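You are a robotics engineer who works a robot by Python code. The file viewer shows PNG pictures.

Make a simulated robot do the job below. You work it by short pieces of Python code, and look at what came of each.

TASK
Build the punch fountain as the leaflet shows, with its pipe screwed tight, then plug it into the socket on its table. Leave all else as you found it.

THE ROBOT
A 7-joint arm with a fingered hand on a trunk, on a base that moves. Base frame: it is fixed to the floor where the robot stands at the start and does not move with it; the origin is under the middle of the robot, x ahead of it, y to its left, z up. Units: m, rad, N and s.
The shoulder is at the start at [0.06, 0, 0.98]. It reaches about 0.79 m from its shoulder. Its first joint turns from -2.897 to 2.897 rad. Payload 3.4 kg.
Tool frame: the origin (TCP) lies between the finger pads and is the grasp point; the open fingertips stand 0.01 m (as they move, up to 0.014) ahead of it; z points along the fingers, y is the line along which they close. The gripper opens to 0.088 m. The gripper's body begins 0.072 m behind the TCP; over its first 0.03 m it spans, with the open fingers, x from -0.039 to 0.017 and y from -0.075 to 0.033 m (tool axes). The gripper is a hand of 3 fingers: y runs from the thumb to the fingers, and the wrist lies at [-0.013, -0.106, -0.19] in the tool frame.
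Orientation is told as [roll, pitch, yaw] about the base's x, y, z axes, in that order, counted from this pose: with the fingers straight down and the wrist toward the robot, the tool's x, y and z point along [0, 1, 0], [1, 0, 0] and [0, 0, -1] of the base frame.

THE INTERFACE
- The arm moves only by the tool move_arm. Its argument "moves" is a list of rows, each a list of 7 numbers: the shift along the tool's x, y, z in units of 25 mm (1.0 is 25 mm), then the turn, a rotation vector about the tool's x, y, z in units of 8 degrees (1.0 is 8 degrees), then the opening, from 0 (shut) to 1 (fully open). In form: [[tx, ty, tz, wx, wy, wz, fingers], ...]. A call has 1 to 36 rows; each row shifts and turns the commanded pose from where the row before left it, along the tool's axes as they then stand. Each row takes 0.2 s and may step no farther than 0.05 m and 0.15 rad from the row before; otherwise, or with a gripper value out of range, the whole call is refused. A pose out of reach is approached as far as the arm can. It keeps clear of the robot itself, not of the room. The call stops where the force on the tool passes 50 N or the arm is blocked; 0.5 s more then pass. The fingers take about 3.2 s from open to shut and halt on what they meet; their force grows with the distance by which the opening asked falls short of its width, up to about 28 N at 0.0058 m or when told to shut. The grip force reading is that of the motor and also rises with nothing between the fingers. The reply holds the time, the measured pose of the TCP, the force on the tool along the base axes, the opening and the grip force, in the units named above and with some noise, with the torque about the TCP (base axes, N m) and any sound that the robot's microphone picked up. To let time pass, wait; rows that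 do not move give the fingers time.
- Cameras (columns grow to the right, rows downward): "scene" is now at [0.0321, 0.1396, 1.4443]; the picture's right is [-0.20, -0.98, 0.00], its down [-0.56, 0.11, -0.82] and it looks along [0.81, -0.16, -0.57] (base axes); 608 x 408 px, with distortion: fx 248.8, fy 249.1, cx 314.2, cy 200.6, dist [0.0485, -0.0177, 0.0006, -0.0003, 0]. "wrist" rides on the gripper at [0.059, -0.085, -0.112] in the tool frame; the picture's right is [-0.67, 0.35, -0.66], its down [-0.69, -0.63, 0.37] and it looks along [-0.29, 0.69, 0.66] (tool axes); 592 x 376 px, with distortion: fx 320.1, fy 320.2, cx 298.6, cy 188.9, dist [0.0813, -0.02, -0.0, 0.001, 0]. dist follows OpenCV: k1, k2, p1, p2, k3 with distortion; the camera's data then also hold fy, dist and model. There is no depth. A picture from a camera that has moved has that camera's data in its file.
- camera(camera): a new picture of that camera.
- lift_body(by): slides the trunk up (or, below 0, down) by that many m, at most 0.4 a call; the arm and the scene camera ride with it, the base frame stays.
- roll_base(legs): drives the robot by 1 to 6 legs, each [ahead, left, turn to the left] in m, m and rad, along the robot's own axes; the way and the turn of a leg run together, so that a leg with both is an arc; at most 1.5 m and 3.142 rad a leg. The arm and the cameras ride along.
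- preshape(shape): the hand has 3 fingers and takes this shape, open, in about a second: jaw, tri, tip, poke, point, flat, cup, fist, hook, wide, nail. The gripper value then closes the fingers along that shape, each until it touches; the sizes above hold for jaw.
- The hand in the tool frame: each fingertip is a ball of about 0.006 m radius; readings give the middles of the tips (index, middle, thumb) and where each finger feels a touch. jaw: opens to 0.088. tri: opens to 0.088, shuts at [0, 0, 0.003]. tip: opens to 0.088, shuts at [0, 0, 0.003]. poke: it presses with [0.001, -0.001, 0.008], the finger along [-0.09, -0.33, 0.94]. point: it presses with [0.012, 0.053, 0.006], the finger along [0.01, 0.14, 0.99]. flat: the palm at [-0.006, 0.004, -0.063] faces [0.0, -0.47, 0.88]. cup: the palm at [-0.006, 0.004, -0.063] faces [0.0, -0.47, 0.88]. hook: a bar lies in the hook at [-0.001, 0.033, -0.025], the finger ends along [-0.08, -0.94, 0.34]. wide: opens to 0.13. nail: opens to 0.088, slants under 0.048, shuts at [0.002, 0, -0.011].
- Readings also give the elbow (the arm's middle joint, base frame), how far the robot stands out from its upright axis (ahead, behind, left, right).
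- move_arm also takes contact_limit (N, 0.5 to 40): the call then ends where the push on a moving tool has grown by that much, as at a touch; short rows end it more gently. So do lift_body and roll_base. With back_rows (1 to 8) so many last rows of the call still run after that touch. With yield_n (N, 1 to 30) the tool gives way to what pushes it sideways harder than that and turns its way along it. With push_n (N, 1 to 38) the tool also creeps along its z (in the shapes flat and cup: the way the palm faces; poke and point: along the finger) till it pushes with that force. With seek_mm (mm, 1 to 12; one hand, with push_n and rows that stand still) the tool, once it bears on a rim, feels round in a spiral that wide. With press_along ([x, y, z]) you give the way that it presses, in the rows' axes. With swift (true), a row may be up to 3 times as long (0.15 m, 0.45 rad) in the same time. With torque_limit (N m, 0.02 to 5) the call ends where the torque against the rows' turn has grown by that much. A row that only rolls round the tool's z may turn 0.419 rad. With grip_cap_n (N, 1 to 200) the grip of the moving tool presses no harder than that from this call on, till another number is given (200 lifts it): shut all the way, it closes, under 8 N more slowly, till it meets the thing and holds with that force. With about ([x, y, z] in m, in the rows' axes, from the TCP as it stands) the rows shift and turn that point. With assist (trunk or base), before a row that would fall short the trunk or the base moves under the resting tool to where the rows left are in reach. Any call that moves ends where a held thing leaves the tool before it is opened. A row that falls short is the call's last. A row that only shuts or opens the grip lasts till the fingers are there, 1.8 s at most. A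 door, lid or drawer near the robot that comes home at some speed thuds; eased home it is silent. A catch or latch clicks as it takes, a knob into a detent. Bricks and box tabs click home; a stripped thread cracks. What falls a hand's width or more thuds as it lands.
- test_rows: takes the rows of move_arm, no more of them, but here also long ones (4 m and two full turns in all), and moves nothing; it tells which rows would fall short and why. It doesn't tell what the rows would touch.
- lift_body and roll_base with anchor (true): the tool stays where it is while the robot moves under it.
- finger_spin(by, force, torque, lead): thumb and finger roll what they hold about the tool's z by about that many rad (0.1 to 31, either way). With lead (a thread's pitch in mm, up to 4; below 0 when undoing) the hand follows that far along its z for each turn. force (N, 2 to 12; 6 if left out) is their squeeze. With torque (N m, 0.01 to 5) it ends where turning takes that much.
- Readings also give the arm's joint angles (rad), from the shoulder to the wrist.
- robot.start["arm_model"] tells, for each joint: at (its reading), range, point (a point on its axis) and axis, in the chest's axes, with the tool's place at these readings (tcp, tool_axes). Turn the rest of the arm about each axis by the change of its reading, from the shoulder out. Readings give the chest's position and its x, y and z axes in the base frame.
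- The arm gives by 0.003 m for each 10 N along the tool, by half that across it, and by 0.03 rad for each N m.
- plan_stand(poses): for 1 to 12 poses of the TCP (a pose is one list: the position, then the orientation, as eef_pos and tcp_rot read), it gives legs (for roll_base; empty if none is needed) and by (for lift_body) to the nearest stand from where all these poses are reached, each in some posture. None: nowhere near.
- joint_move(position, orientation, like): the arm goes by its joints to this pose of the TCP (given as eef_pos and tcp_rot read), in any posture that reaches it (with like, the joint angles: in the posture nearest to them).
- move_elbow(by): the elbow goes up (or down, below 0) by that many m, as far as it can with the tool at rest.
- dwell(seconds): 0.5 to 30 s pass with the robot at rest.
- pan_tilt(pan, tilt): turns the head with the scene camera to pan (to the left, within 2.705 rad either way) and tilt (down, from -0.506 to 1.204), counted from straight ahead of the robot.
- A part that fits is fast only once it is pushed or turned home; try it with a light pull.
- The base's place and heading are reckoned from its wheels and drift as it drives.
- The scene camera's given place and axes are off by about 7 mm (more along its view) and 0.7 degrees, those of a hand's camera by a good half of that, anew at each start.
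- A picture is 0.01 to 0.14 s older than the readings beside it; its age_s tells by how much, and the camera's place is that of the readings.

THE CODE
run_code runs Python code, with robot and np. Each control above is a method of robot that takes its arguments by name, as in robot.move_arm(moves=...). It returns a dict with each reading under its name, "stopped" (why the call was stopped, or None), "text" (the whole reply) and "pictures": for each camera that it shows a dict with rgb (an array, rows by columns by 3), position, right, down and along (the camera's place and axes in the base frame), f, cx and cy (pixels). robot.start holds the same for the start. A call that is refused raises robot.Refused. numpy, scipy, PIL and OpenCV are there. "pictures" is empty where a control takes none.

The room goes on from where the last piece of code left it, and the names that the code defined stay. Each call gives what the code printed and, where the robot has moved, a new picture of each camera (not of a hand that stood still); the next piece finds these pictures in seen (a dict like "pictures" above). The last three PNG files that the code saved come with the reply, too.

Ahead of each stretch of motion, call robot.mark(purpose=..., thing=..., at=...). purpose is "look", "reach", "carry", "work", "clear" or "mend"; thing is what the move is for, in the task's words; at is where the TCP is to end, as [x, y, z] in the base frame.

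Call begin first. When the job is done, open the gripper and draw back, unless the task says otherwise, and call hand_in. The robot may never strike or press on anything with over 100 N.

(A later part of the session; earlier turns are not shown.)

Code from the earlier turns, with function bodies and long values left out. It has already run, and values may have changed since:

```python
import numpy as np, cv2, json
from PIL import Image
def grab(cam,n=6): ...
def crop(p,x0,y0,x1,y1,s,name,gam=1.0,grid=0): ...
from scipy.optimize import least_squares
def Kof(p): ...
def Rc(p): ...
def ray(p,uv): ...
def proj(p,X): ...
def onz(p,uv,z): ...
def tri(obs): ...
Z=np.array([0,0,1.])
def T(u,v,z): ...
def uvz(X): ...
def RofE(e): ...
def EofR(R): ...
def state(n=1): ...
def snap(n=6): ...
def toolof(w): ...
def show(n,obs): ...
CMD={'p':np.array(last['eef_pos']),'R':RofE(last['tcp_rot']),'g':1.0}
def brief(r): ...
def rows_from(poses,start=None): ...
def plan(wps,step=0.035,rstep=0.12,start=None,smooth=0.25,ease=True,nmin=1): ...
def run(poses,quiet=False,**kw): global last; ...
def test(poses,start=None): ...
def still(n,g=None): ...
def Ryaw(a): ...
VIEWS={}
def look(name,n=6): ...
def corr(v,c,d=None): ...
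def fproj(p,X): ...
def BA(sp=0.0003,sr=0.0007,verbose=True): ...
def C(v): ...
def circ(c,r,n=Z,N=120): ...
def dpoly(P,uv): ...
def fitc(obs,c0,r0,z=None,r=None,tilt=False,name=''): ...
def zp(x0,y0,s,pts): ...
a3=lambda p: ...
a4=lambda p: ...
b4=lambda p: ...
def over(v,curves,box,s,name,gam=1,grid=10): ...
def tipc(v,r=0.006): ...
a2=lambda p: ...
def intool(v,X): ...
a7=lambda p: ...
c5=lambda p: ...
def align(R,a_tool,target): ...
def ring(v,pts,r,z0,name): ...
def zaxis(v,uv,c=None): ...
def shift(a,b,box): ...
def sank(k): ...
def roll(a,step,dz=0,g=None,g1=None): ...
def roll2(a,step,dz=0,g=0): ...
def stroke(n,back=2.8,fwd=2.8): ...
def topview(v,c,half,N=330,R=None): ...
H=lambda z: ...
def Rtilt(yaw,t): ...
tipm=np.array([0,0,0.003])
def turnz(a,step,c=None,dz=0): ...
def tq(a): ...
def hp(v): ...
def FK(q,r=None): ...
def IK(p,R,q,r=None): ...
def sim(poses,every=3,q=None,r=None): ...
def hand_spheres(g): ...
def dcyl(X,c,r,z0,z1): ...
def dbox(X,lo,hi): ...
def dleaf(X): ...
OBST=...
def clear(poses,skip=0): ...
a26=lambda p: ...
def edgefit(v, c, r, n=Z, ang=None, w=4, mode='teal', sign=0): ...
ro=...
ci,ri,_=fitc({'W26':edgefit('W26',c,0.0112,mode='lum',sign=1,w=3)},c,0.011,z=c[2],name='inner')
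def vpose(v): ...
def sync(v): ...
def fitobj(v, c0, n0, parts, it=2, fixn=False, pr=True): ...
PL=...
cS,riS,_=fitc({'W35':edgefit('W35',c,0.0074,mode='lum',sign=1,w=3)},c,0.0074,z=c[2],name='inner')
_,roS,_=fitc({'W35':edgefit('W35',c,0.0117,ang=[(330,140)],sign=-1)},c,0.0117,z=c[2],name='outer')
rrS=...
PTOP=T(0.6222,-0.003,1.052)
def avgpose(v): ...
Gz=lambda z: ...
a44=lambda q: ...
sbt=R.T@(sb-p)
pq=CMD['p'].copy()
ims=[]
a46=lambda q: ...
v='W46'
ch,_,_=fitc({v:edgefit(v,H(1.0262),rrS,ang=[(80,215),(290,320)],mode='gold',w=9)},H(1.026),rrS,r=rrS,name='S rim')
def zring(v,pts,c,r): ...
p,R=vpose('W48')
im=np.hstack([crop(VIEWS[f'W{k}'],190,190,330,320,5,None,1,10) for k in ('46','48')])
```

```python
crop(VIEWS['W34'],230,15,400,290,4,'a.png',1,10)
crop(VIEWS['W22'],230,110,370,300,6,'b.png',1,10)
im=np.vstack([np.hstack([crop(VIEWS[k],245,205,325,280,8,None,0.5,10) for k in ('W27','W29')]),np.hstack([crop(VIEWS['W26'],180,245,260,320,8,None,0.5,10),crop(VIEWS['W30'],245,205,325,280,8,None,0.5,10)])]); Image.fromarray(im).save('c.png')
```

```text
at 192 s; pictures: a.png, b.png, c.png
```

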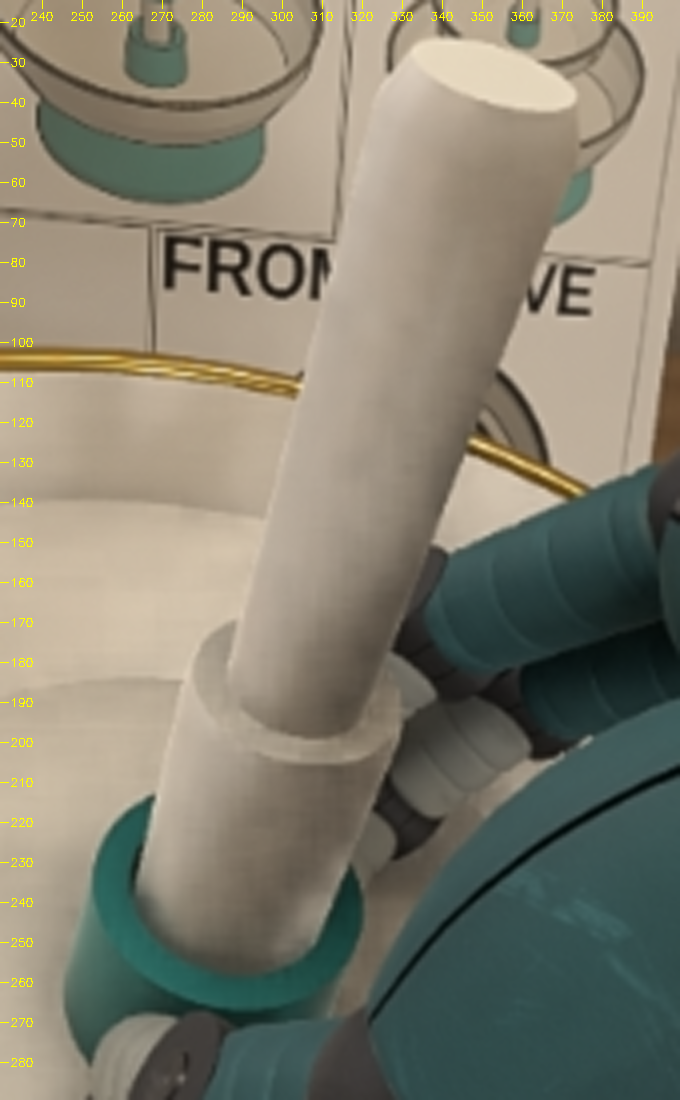

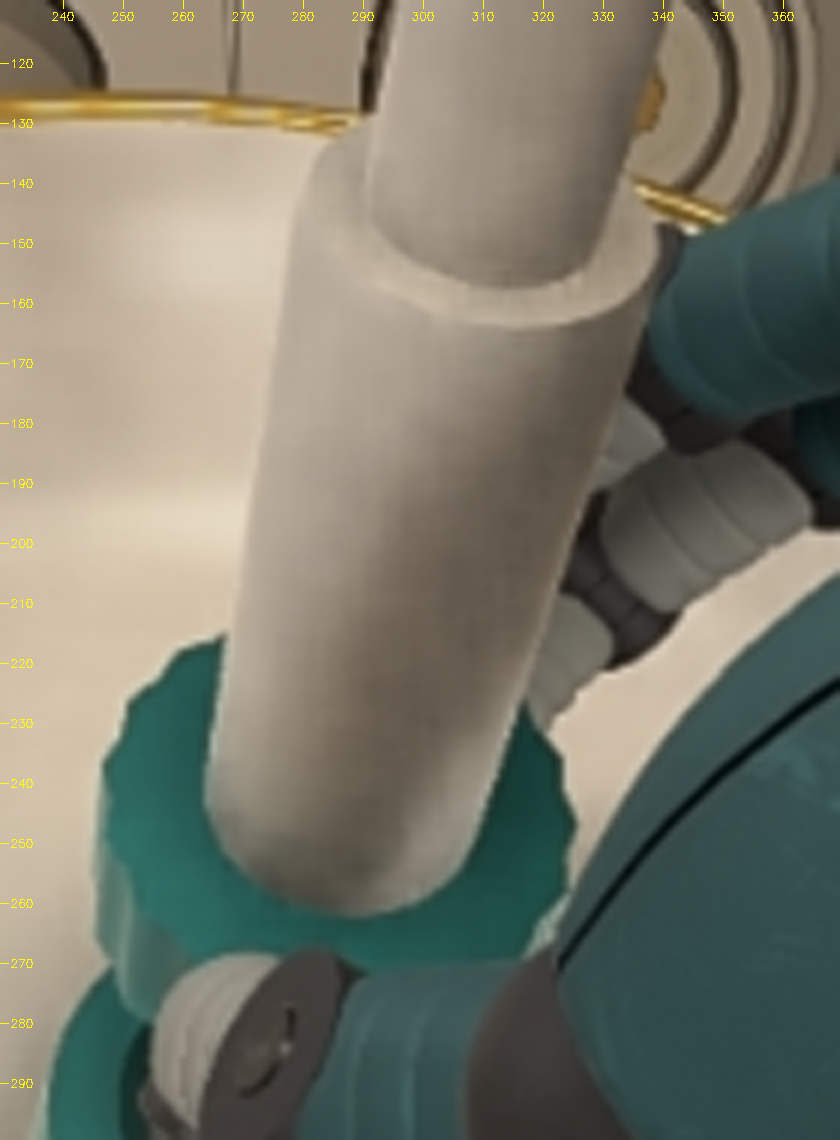

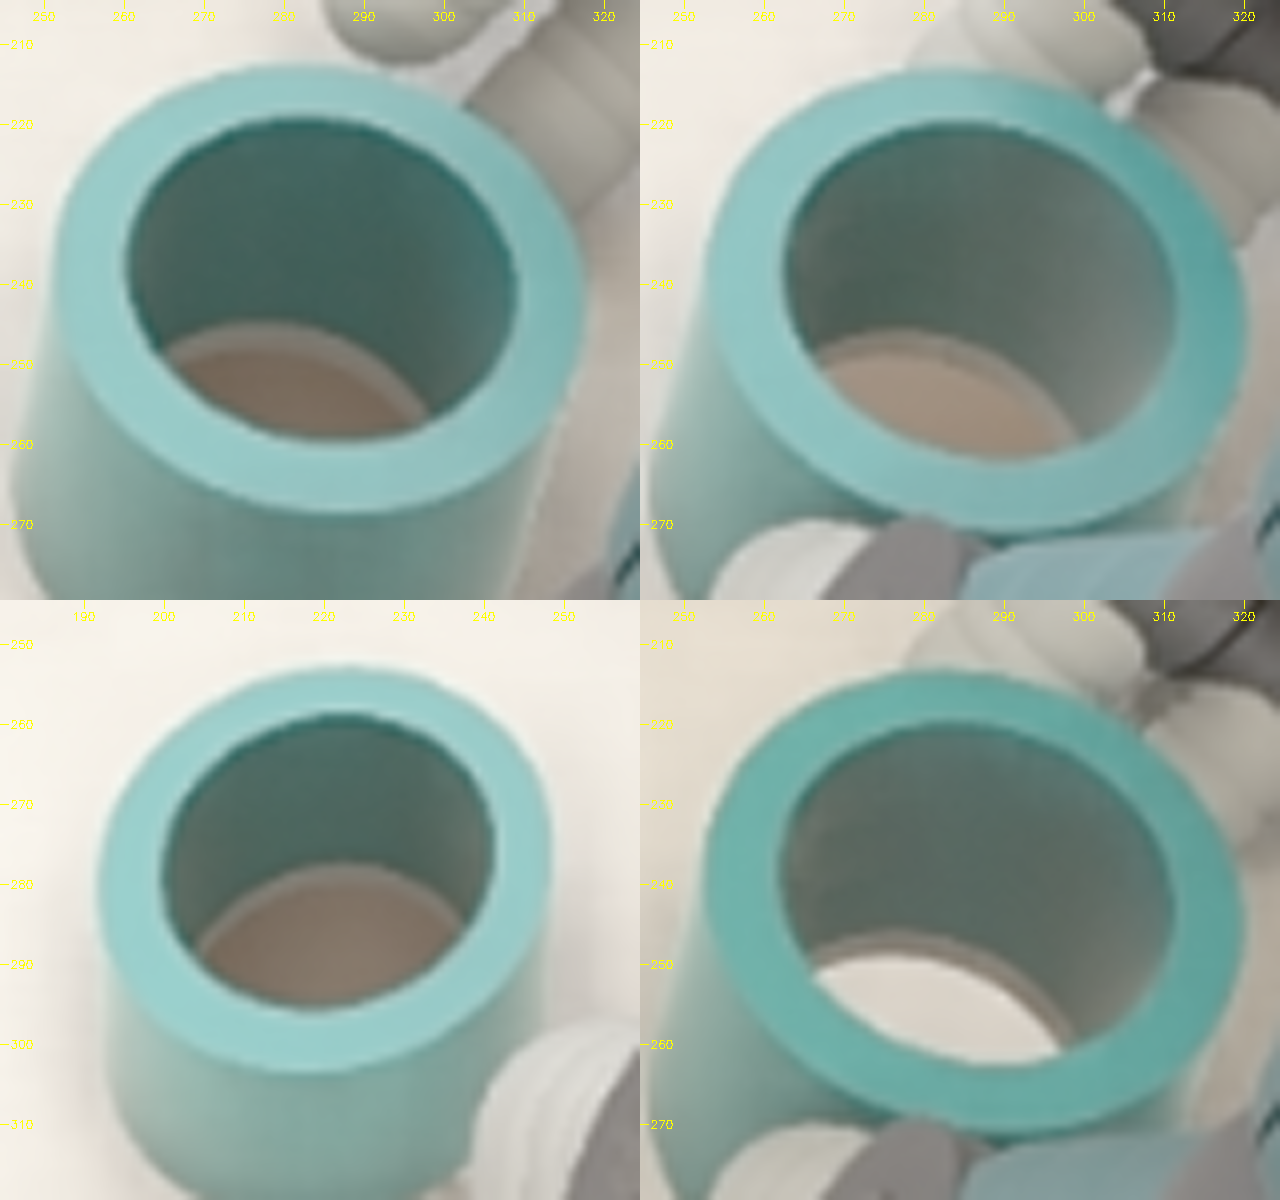

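```python
def alongfit(v,pts,c,n,r,t0,free_r=False):
    s=least_squares(lambda x:np.r_[dpoly(fproj(C(v),circ(c+x[0]*n,x[1] if free_r else r,n,360)),np.array(pts)),1e-3*(x[1]-r)],[t0,r],x_scale=0.001,loss='soft_l1',f_scale=0.3); return s.x.round(5),np.round(np.std(s.fun),2)
for v,pts in (('W30',zp(245,205,8,[(x-640,y-600) for x,y in [(818,973),(850,959),(890,954),(940,960),(990,983),(1030,1015),(1055,1047)]])),('W27',zp(245,205,8,[(180,364),(215,350),(260,345),(310,354),(360,378),(400,409)]))):
    p,R=vpose(v); c,n,_,_=fitobj(v,p+R@(np.array([0.0059,-0.0003,-0.0057]) if v=='W30' else np.array([0.0057,0.0017,-0.0029])),Z,PL,it=3); print('h',alongfit(v,pts,c,n,ri,-0.024))
v='W34'; p,R=vpose(v)
PL2=[(0,ro,dict(mode='teal',sign=-1,ang=[(125,185),(340,10)],w=3)),(0,ro,dict(mode='lum',sign=-1,ang=[(250,300)],w=2)),(0,ri,dict(mode='teal',sign=1,ang=[(200,330)],w=3)),PL[2]]
c,n,_,_=fitobj(v,p+R@np.array([0.0062,0.0003,-0.006]),Z,PL2,it=3)
z34=lambda q:zp(230,15,4,q)
sh34=z34([(190,675),(200,642),(225,623),(198,705),(235,742),(280,759),(330,764),(375,754),(400,728)])
top34=z34([(412,54),(430,41),(470,40),(520,53),(562,78),(578,100),(555,113),(510,110),(460,94),(425,73)])
def coax(v,items,c0):
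    # items: (pts,r or None,z0); common vertical axis
    def res(x):
        return np.concatenate([dpoly(fproj(C(v),circ(np.r_[x[:2],x[2+2*i]],x[3+2*i] if r is None else r,Z,360)),np.array(p)) for i,(p,r,z) in enumerate(items)]+[1e-3*(x-x0)])
    x0=np.r_[c0[:2],np.ravel([(z,r or 0.008) for p,r,z in items])]; s=least_squares(res,x0,x_scale=0.001,loss='soft_l1',f_scale=0.4); print(v,s.x.round(5),np.std(s.fun).round(2)); return s.x
hub34=sum([edgefit(v,c,ro,n,**kw) for _,_,kw in PL2[:2]],[])
x=coax('W34',[(hub34,ro,0.961),(sh34,None,0.996),(top34,None,1.052)],c); print('shoulder-hub',x[4]-x[2],'L1',x[6]-x[4]); r2=x[5]; rt=x[7]
z22=lambda q:zp(230,110,6,q)
for rr in (r2,0.0105):
    y=coax('W22',[(z22([(204,795),(215,845),(250,886),(300,909),(355,916),(410,906),(455,877),(475,845)]),rr,0.937),(z22([(303,195),(318,152),(350,128),(310,235),(360,285),(430,315),(510,329),(580,322),(635,292),(658,245)]),rr,0.996)],c); print('L2',y[4]-y[2])
x=coax('W34',[(hub34,None,0.961),(sh34,0.0105,0.996),(top34,None,1.052)],c); print('shoulder-hub',x[4]-x[2],'L1',x[6]-x[4])
z40=lambda q:zp(220,150,6,q)
y=coax('W40',[(z40([(283,555),(297,495),(340,456),(390,445),(295,625),(330,680),(566,620),(555,685)]),roS,1.021),(z40([(555,330),(570,298),(605,290),(660,305),(700,355),(707,400),(685,431),(650,436),(600,410),(566,370)]),None,1.052)],c); print('protrusion',y[4]-y[2])
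```

```text
W30 c [0.516  0.3508 1.0928] [ 0.6239 -0.0037  1.0928] n(uvz) [0.0057 0.006  1.    ] tool [ 0.0059 -0.0002 -0.0056] [ 0.5398  0.0265 -0.8414] med 0.11
h (array([-0.0246,  0.0114]), np.float64(0.38))
W27 c [0.5093 0.806  0.8276] [0.8766 0.375  0.8276] n(uvz) [0.0086 0.0039 1.    ] tool [ 0.0056  0.0017 -0.0027] [ 0.5677  0.0064 -0.8232] med 0.1
h (array([-0.0248,  0.0114]), np.float64(0.26))
W34 c [0.5161 0.3504 0.9608] [ 0.6238 -0.0041  0.9608] n(uvz) [0.0109 0.0025 0.9999] tool [ 0.0067  0.0006 -0.0062] [ 0.5396  0.038  -0.841 ] med 0.11
W34 [0.5163 0.3503 0.9607 0.0155 0.9936 0.0103 1.0499 0.0056] 0.49
shoulder-hub 0.03291711393607011 L1 0.05624841113744017
W22 [0.5148 0.3502 0.9354 0.0103 0.9946 0.0103] 0.55
L2 0.059209104454567174
W22 [0.5163 0.3504 0.9332 0.0105 0.9934 0.0105] 0.55
L2 0.06024853202222025
W34 [0.5178 0.3505 0.9587 0.0158 0.9922 0.0105 1.0494 0.0057] 0.49
shoulder-hub 0.03349497848774052 L1 0.057235859800796485
W40 [0.5132 0.3517 1.0239 0.0115 1.0541 0.0054] 0.23
protrusion 0.03024408997664363
at 192 s; pictures: none, as the robot has not moved
```

```python
def ontoolx(v,uv,x):
    p,R=vpose(v); c=C(v); o=R.T@(c['position']-p); d=R.T@ray(c,uv); return o+d*(x-o[0])/d[0]
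print('PIP',ontoolx('W39',(324.5,173),0.018),'DIP',ontoolx('W39',(292,200.5),0.0155),'thumb IP',ontoolx('W39',(276,281),0.008),'thumb MCP',ontoolx('W39',(338,296),0.0),'MCP',ontoolx('W39',(410,147),0.011),'thenar',ontoolx('W39',(385,245),0.0), 'mid PIP',ontoolx('W39',(362,196),-0.009))
run([(pq+z*Z,CMD['R'],0) for z in (-0.005,-0.001,0.001,0.0015,0.0015,0.0015)])
look('49'); p,R=vpose('W49'); print(uvz(p+R@sbt-PTOP))
im=np.hstack([crop(VIEWS[f'W{k}'],190,190,330,320,5,None,1,10) for k in ('48','49')]); Image.fromarray(im).save('a.png')
```

```text
PIP [ 0.018   0.0178 -0.0332] DIP [ 0.0155  0.0139 -0.0114] thumb IP [ 0.008  -0.0266 -0.017 ] thumb MCP [ 0.     -0.0318 -0.0429] MCP [ 0.011   0.0171 -0.0693] thenar [ 0.     -0.0156 -0.0573] mid PIP [-0.009   0.0338 -0.0282]
t 193.4 stopped None pos [0.5187, 0.3493, 1.0622] uvz [ 0.6253 -0.0065  1.0622] rot [0.0, 0.002, 0.254] F [0.0, 0.3, -5.3] M [0.0, -0.03, 0.02] open 0.0278 gf 25.9
    mean force: [0.42, -0.01, -5.67]
    fingertips: [[0.0082, 0.0217, 0.0025], [-0.007, 0.0203, 0.004], [0.0, -0.0246, 0.0014]]
    touch: [[0.0062, 0.0198, 0.0045], [-0.0056, 0.0187, 0.0035], [-0.0006, -0.0194, 0.0026]]
    joint angles: [0.489, 0.11, 0.028, 1.515, 0.068, 0.876, -0.117]
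    elbow: [0.1093, 0.2583, 1.2324]
    joints allow a turn about the tool's z of: [1.745, -1.396]
    err mm [ 1.4 -0.8 -2. ] rot [-0.0005  0.0019  0.001 ]
[ 0.0001  0.0003 -0.0153]
at 193 s; pictures: scene, wrist, a.png
```

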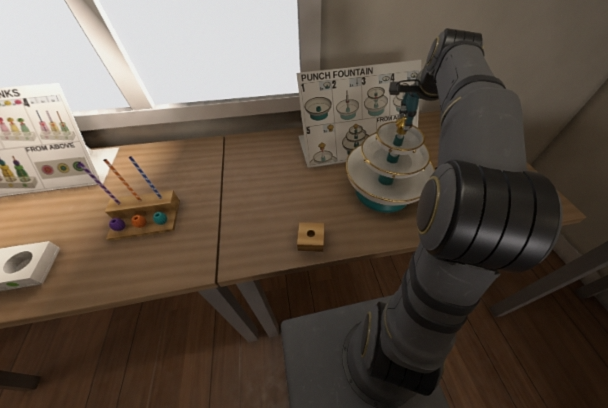

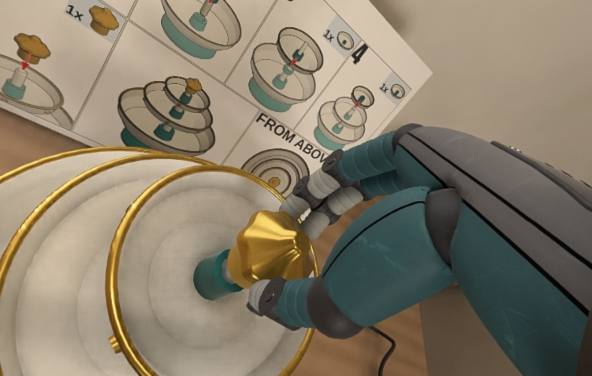

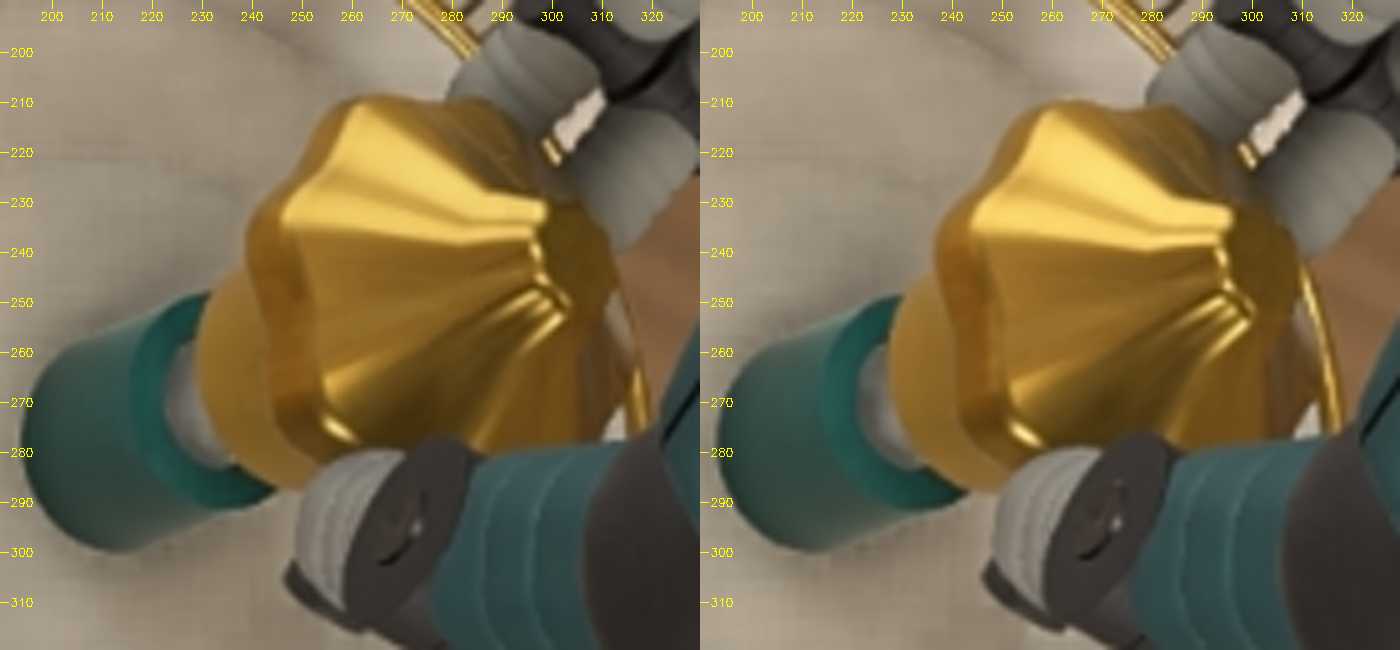

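```python
def hand_spheres(g):
    w=0.006+0.044*g; L=[]
    def seg(a,b,r0,r1,n=5):
        for t in np.linspace(0,1,n): L.append([*(np.array(a)*(1-t)+np.array(b)*t),r0*(1-t)+r1*t])
    for x,x2 in ((0.007,0.011),(-0.007,-0.013)):
        tip=(x,w,0.003);dip=((2*x+x2)/3,w+0.005,-0.012);pip=((x+2*x2)/3,0.022+0.6*(w-0.006),-0.033);mcp=(x2,0.017,-0.069)
        seg(tip,dip,0.006,0.007);seg(dip,pip,0.007,0.008);seg(pip,mcp,0.008,0.01)
    ip=(0,-w-0.009+0.008*g,-0.017);m=(0,-0.03-0.35*(w-0.012),-0.043)
    seg((0,-w,0.002),ip,0.0065,0.008);seg(ip,m,0.008,0.011);seg(m,(0,-0.022,-0.06),0.011,0.016,3);seg((0,-0.022,-0.06),(0,-0.02,-0.08),0.016,0.016,3)
    seg((-0.008,0.004,-0.088),(-0.012,-0.06,-0.125),0.026,0.033); seg((-0.012,-0.06,-0.125),(-0.013,-0.106,-0.19),0.04,0.05)
    seg((0.059,-0.085,-0.112),(0.02,-0.08,-0.14),0.025,0.015)
    return np.array(L)
AXs=T(0.6228,-0.0027,0)
OBST['gold']=lambda X:np.minimum(np.minimum(dcyl(X,AXs,0.0215,1.055,1.062),dcyl(X,AXs,0.0125,1.034,1.069)),dcyl(X,AXs,0.005,1.034,1.076))
OBST['pipe']=lambda X:dcyl(X,AXs,0.007,0.88,1.053)
OBST['bowlS']=lambda X:np.hypot(np.linalg.norm(X[:,:2]-AXs[:2],axis=1)-0.059,np.maximum(X[:,2]-1.0265,0)+np.minimum(X[:,2]-1.0,0))-0.0022
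for th in (0.55,0.62,0.7,0.78):
  for zt in (1.011,1.013):
    Rh=Rtilt(-0.55,th); gh=np.r_[AXs[:2],zt]-Rh@(tipm+[0,-0.002,0])
    ps=[(gh-d*Rh[:,2],Rh,g) for d,g in ((0.05,0.55),(0.04,0.53),(0.03,0.5),(0.02,0.47),(0.01,0.44),(0,0.4),(0,0.17))]
    print(th,zt,end=' '); clear(ps)
```

```text
0.55 1.011 {'pipe': (-0.002, 6), 'basin': (0.087, 5), 'leaf': (0.216, 5), 'table': (0.199, 5), 'bowlL': (0.065, 5), 'bowlS': (0.007, 5), 'gold': (0.0, 6)}
0.55 1.013 {'pipe': (-0.002, 6), 'basin': (0.089, 5), 'leaf': (0.217, 5), 'table': (0.201, 5), 'bowlL': (0.066, 5), 'bowlS': (0.008, 5), 'gold': (0.0, 6)}
0.62 1.011 {'pipe': (-0.002, 6), 'basin': (0.087, 5), 'leaf': (0.216, 5), 'table': (0.199, 5), 'bowlL': (0.064, 5), 'bowlS': (0.005, 5), 'gold': (0.002, 6)}
0.62 1.013 {'pipe': (-0.002, 6), 'basin': (0.089, 5), 'leaf': (0.217, 5), 'table': (0.201, 5), 'bowlL': (0.065, 5), 'bowlS': (0.006, 5), 'gold': (0.002, 6)}
0.7 1.011 {'pipe': (-0.002, 6), 'basin': (0.086, 5), 'leaf': (0.216, 5), 'table': (0.198, 5), 'bowlL': (0.063, 5), 'bowlS': (0.003, 5), 'gold': (0.003, 6)}
0.7 1.013 {'pipe': (-0.002, 6), 'basin': (0.088, 5), 'leaf': (0.217, 5), 'table': (0.2, 5), 'bowlL': (0.064, 5), 'bowlS': (0.004, 5), 'gold': (0.002, 6)}
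0.78 1.011 {'pipe': (-0.002, 6), 'basin': (0.086, 5), 'leaf': (0.216, 5), 'table': (0.198, 5), 'bowlL': (0.061, 5), 'bowlS': (0.001, 4), 'gold': (0.004, 6)}
0.78 1.013 {'pipe': (-0.002, 6), 'basin': (0.088, 5), 'leaf': (0.217, 5), 'table': (0.2, 5), 'bowlL': (0.063, 5), 'bowlS': (0.002, 5), 'gold': (0.003, 6)}
at 193 s; pictures: none, as the robot has not moved
```

```python
CMD['p']=CMD['p']+(avgpose('W49')[0]-CMD['p'])*[1,1,0]
Rh=Rtilt(-0.5,0.68); gh=np.r_[AXs[:2],1.012]-Rh@(tipm+[0,-0.001,0])
st=dict(CMD,p=CMD['p']-0.002*Z,g=0.62)
path=plan([(gh-0.05*Rh[:,2]+0.004*Z,Rtilt(-0.5,0.6),0.6),(gh-0.025*Rh[:,2],Rh,0.5)],start=st,step=0.012,rstep=0.1)
c=clear(path)
if c['gold'][0]>0.002:
    robot.mark(purpose="clear", thing="gold top", at=list(st['p']))
    run([(st['p'],CMD['R'],0),(st['p'],CMD['R'],0.62)],quiet=True)
    robot.mark(purpose="reach", thing="small bowl", at=list(gh))
    run(path,contact_limit=3)
    look('50'); p,R=vpose('W50'); print(p-CMD['p'])
    A_=lambda z:np.r_[AXs[:2],z]
    over('W50',[circ(A_(1.0213),roS),circ(A_(1.0265),rrS),circ(A_(1.0348),0.012),circ(A_(0.9987),0.0122)],(100,100,420,376),4,'a.png')
```

```text
{'pipe': (0.018, 9), 'basin': (0.107, 9), 'leaf': (0.229, 0), 'table': (0.219, 9), 'bowlL': (0.07, 9), 'bowlS': (0.007, 9), 'gold': (0.003, 0)}
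t 197.8 stopped None pos [0.5172, 0.3332, 1.0322] uvz [ 0.6149 -0.0189  1.0322] rot [0.673, 0.002, 0.099] F [0.2, -0.6, 0.1] M [-0.01, 0.01, 0.0] open 0.044 gf 0.1
    fingertips: [[0.0068, 0.0281, 0.003], [-0.0076, 0.0279, 0.0039], [-0.0002, -0.0288, 0.0028]]
    joint angles: [0.737, 0.148, -0.033, 1.723, 0.942, 0.895, -0.485]
    elbow: [0.1211, 0.2401, 1.2314]
    joints allow a turn about the tool's z of: [1.92, -1.92]
    err mm [-0.0979 -0.3659 -1.572 ] rot [-0.0072  0.0013 -0.004 ]
[-0.0015  0.     -0.0015]
at 198 s; pictures: scene, wrist, a.png
```

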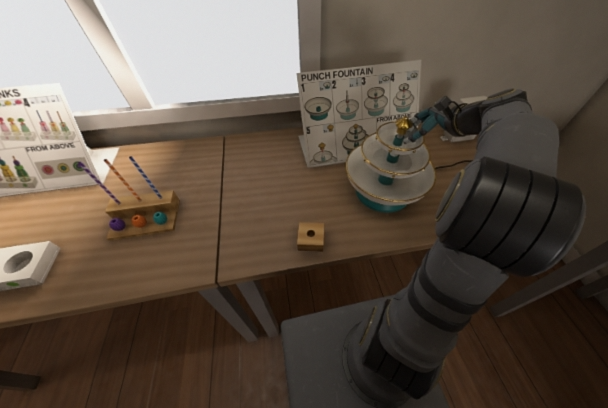

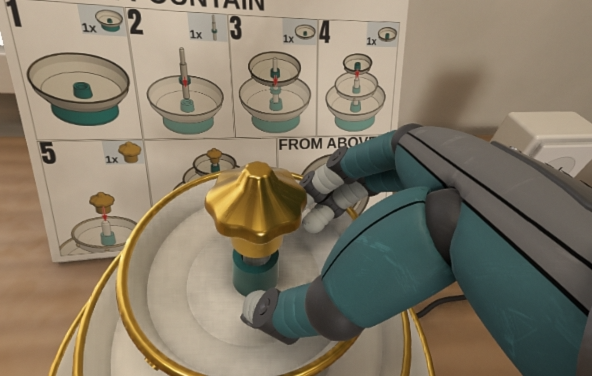

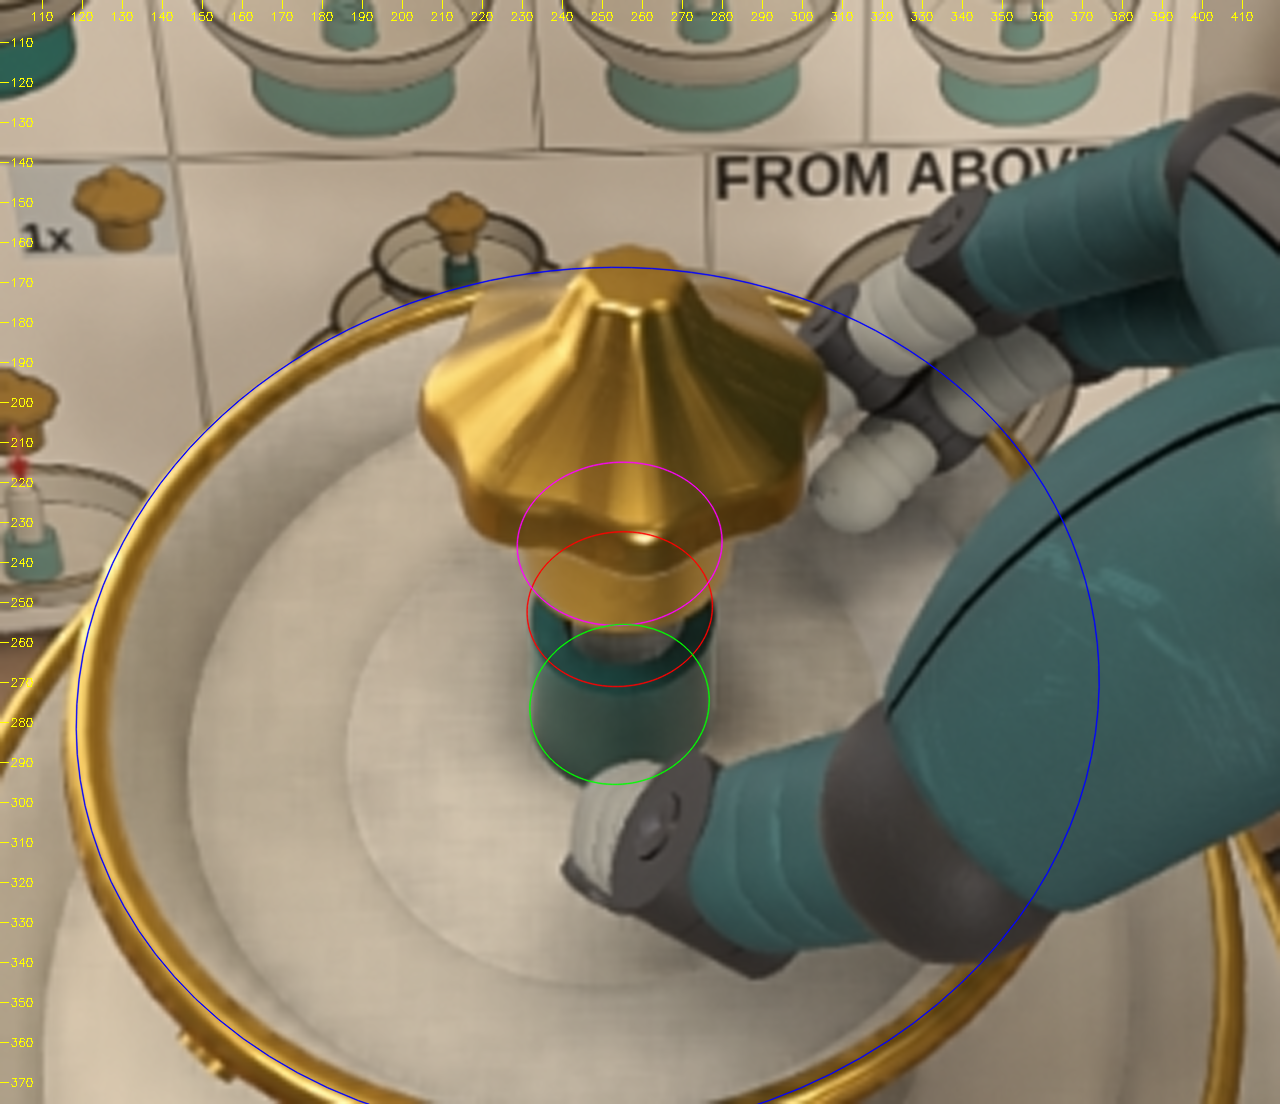

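```python
CMD['p']=avgpose('W50')[0]
r=run(plan([(gh,Rh,0.4)],step=0.006),contact_limit=3)
if not r['stopped']:
    run(still(4,0.0),grip_cap_n=26)
look('51'); p,R=vpose('W51'); print(p-CMD['p'])
over('W51',[circ(A_(1.0213),roS),circ(A_(1.0265),rrS)],(130,100,450,376),4,'a.png')
```

```text
t 199.4 stopped None pos [0.5146, 0.3499, 1.0151] uvz [ 0.6223 -0.0036  1.0151] rot [0.673, 0.002, 0.099] F [0.4, -0.2, -0.3] M [-0.01, -0.02, 0.01] open 0.0361 gf 0.0
    fingertips: [[0.0064, 0.0242, 0.0031], [-0.0065, 0.0233, 0.0027], [0.0004, -0.0251, 0.0038]]
    joint angles: [0.714, 0.15, -0.012, 1.775, 0.972, 0.829, -0.513]
    elbow: [0.1205, 0.2421, 1.2306]
    joints allow a turn about the tool's z of: [1.92, -2.094]
    err mm [-1.0816  0.6976  0.7673] rot [-0.0072  0.0013 -0.004 ]
t 202.4 stopped None pos [0.5146, 0.3497, 1.0153] uvz [ 0.6222 -0.0038  1.0153] rot [0.671, 0.001, 0.098] F [1.3, -0.9, 2.3] M [-0.06, -0.08, -0.04] open 0.0146 gf 26.6
    mean force: [0.88, -0.24, 0.4]
    fingertips: [[0.0077, 0.013, 0.003], [-0.0077, 0.0151, 0.0022], [-0.0003, -0.0137, 0.0016]]
    touch: [[0.0066, 0.0111, 0.0013], [-0.0072, 0.0117, 0.0046], [0.0, -0.0101, 0.0024]]
    joint angles: [0.714, 0.148, -0.012, 1.778, 0.972, 0.826, -0.515]
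    elbow: [0.1231, 0.2448, 1.2331]
    joints allow a turn about the tool's z of: [1.92, -2.094]
    err mm [-1.0816  0.4976  0.9673] rot [-0.0091  0.0001 -0.005 ]
[0.0007 0.0004 0.0012]
at 202 s; pictures: scene, wrist, a.png
```

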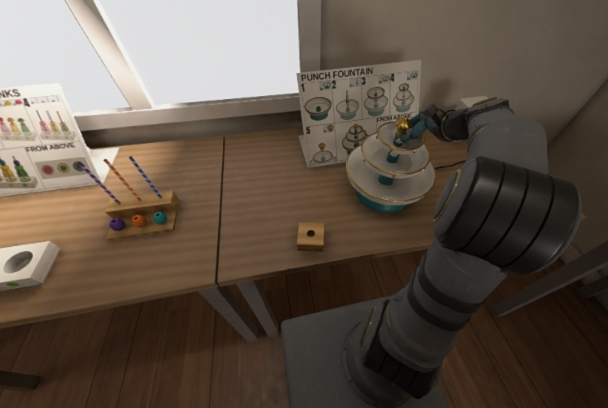

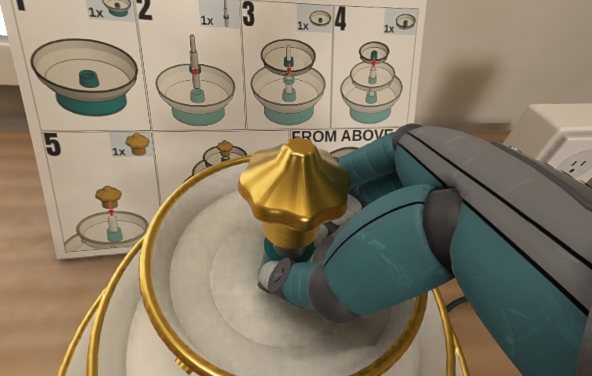

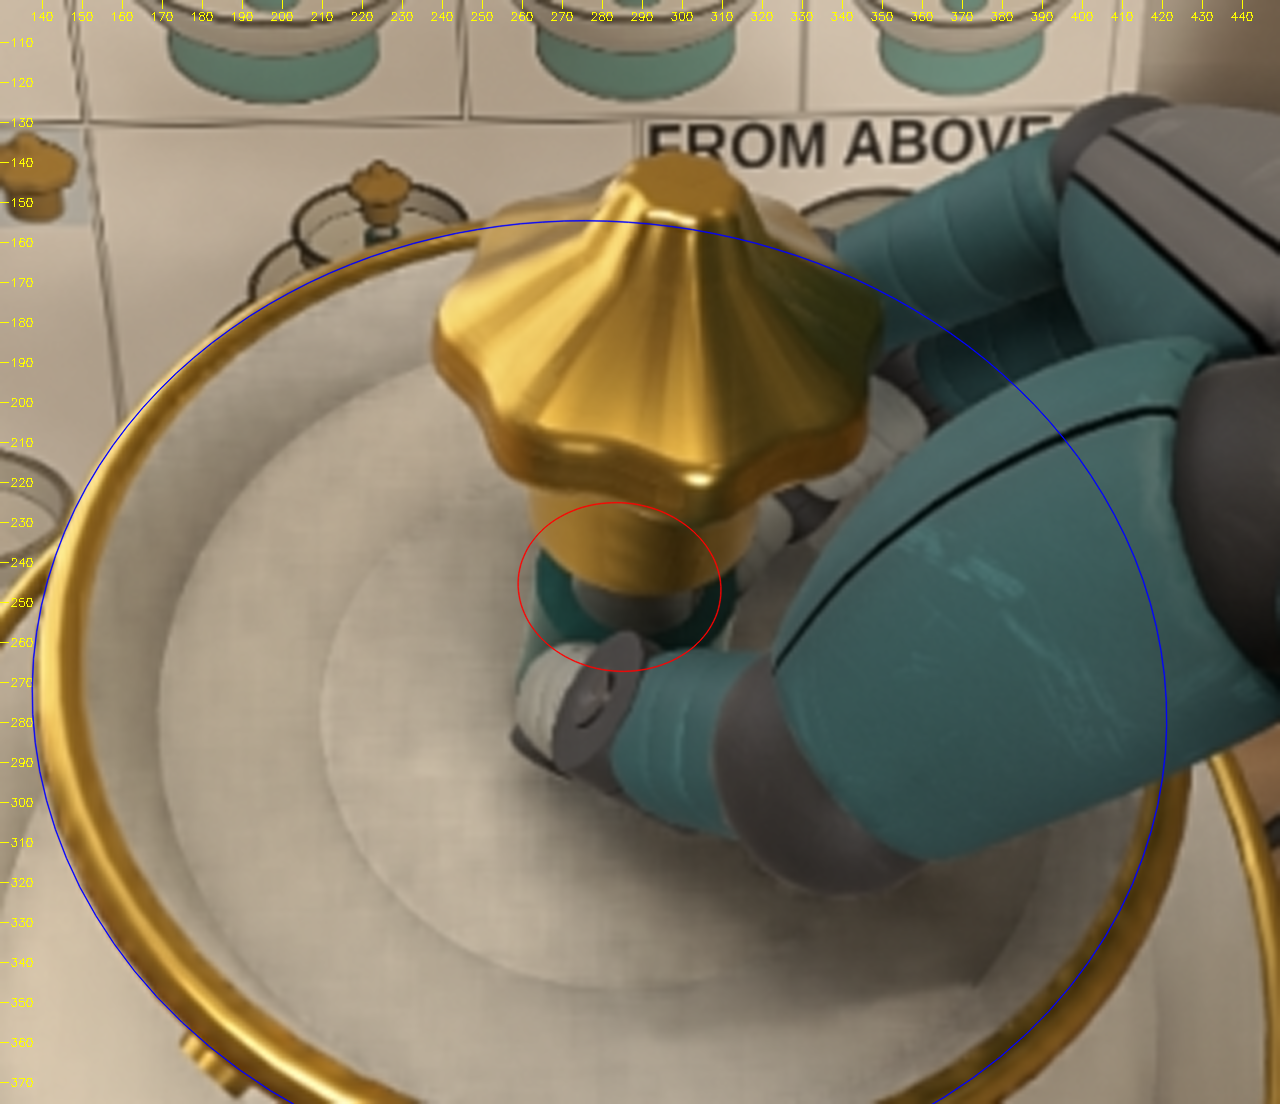

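```python
robot.mark(purpose="work", thing="small bowl", at=list(CMD['p']))
pq=CMD['p'].copy()
run([(pq-z*Z,CMD['R'],0) for z in (0.002,0.0045,0.007,0.009,0.0105,0.0105,0.0105,0.0105)])
look('52'); p,R=vpose('W52'); print(p-pq)
im=np.hstack([crop(VIEWS[f'W{k}'],235,170,355,310,6,None,0.7,10) for k in ('51','52')]); Image.fromarray(im).save('a.png')
```

```text
t 204.1 stopped None pos [0.5149, 0.35, 1.012] uvz [ 0.6226 -0.0037  1.012 ] rot [0.676, -0.01, 0.099] F [1.1, -0.3, 18.4] M [0.03, -0.09, 0.0] open 0.0148 gf 26.2
    mean force: [1.78, 1.13, 18.15]
    fingertips: [[0.0077, 0.013, 0.003], [-0.0077, 0.0151, 0.0022], [0.0018, -0.0132, 0.0018]]
    touch: [[0.0064, 0.0108, 0.0015], [-0.0067, 0.0116, 0.0056], [0.0009, -0.0114, 0.0017]]
    joint angles: [0.717, 0.154, -0.01, 1.787, 0.997, 0.817, -0.545]
    elbow: [0.1225, 0.2418, 1.2311]
    joints allow a turn about the tool's z of: [2.094, -2.094]
    err mm [-0.7816  0.7976  8.1673] rot [-0.003  -0.0104 -0.004 ]
[-0.0005 -0.0005 -0.0019]
at 204 s; pictures: scene, wrist, a.png
```

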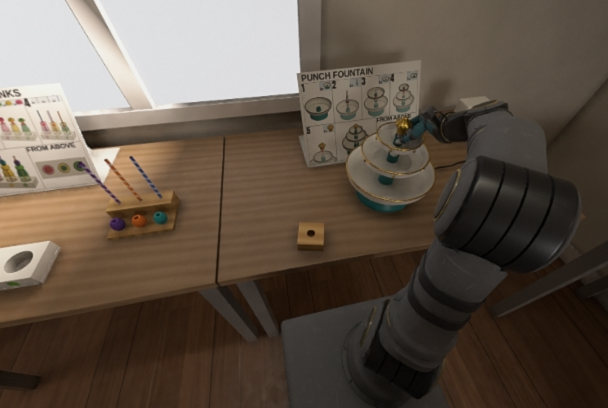

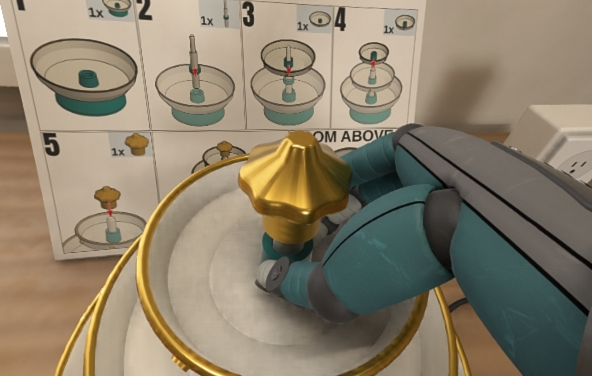

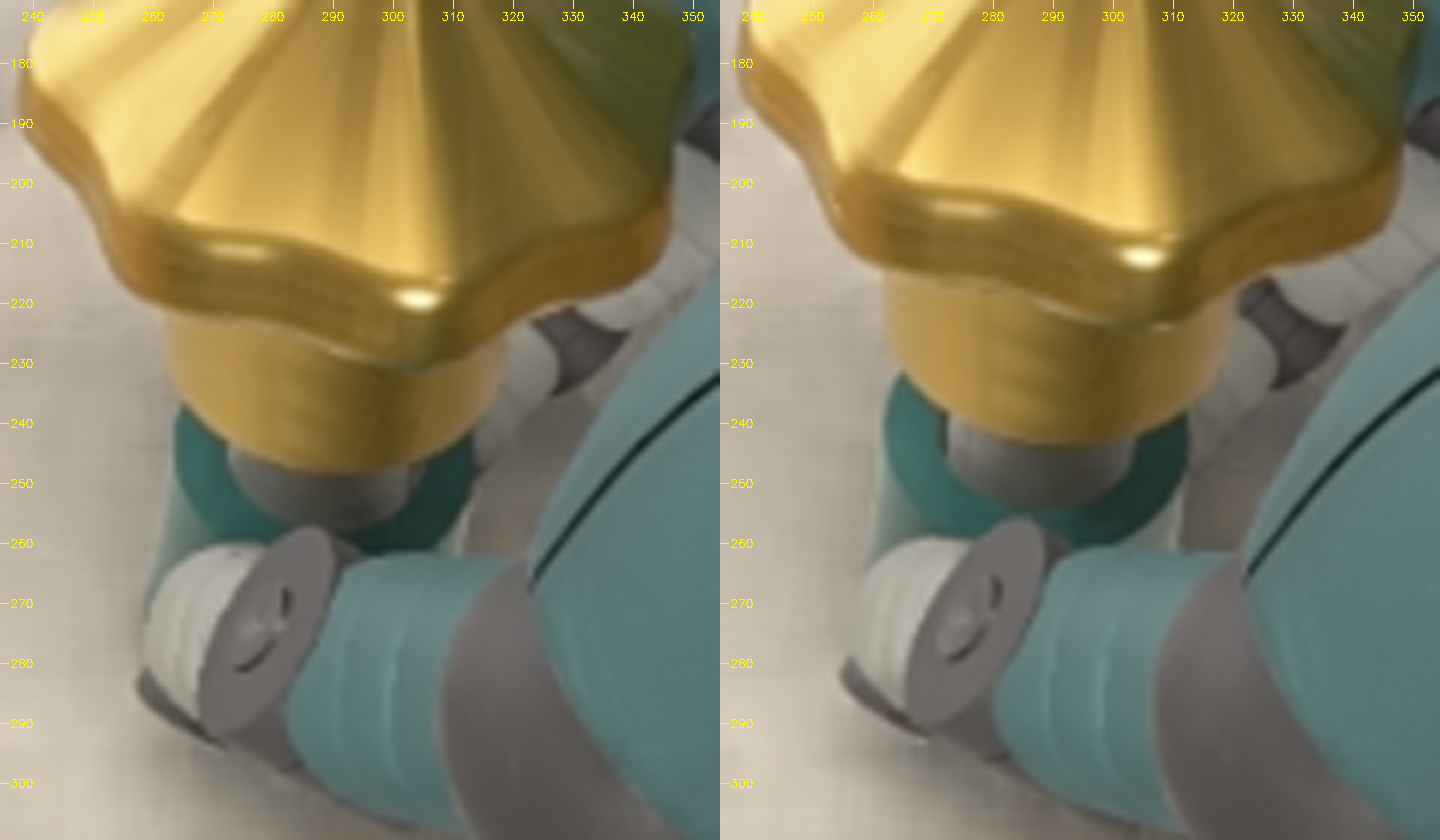

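```python
run([(pq-z*Z,CMD['R'],0) for z in (0.012,0.0135,0.0145,0.0145,0.0145,0.0145)])
look('53'); p,R=vpose('W53'); print(p-pq)
im=np.hstack([crop(VIEWS[f'W{k}'],235,170,355,310,6,None,0.7,10) for k in ('52','53')]); Image.fromarray(im).save('a.png')
im=np.hstack([crop(VIEWS[k],*b,8,None,0.55,10) for k,b in (('W15',(215,30,295,110)),('W16c',(215,30,295,110)))]); Image.fromarray(im).save('b.png')
im=np.hstack([crop(VIEWS[k],*b,10,None,0.55,10) for k,b in (('S15',(470,145,530,205)),('W12',(365,290,425,350)))]); Image.fromarray(im).save('c.png')
```

```text
t 205.4 stopped None pos [0.5141, 0.3487, 1.0107] uvz [ 0.6212 -0.0044  1.0107] rot [0.678, -0.013, 0.097] F [3.1, 0.9, 23.1] M [0.02, -0.18, 0.07] open 0.0151 gf 25.9
    mean force: [3.02, 1.39, 23.34]
    fingertips: [[0.0082, 0.0136, 0.0028], [-0.0077, 0.0151, 0.0022], [0.0018, -0.0132, 0.0018]]
    touch: [[0.0074, 0.011, 0.0017], [-0.007, 0.0131, 0.0052], [0.0021, -0.0098, 0.0018]]
    joint angles: [0.719, 0.152, -0.01, 1.794, 1.005, 0.813, -0.555]
    elbow: [0.1225, 0.2418, 1.2311]
    joints allow a turn about the tool's z of: [2.094, -2.094]
    err mm [-1.5816 -0.5024 10.8673] rot [-0.0007 -0.0131 -0.006 ]
[-0.001   0.0006 -0.003 ]
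at 205 s; pictures: scene, wrist, a.png, b.png, c.png
```

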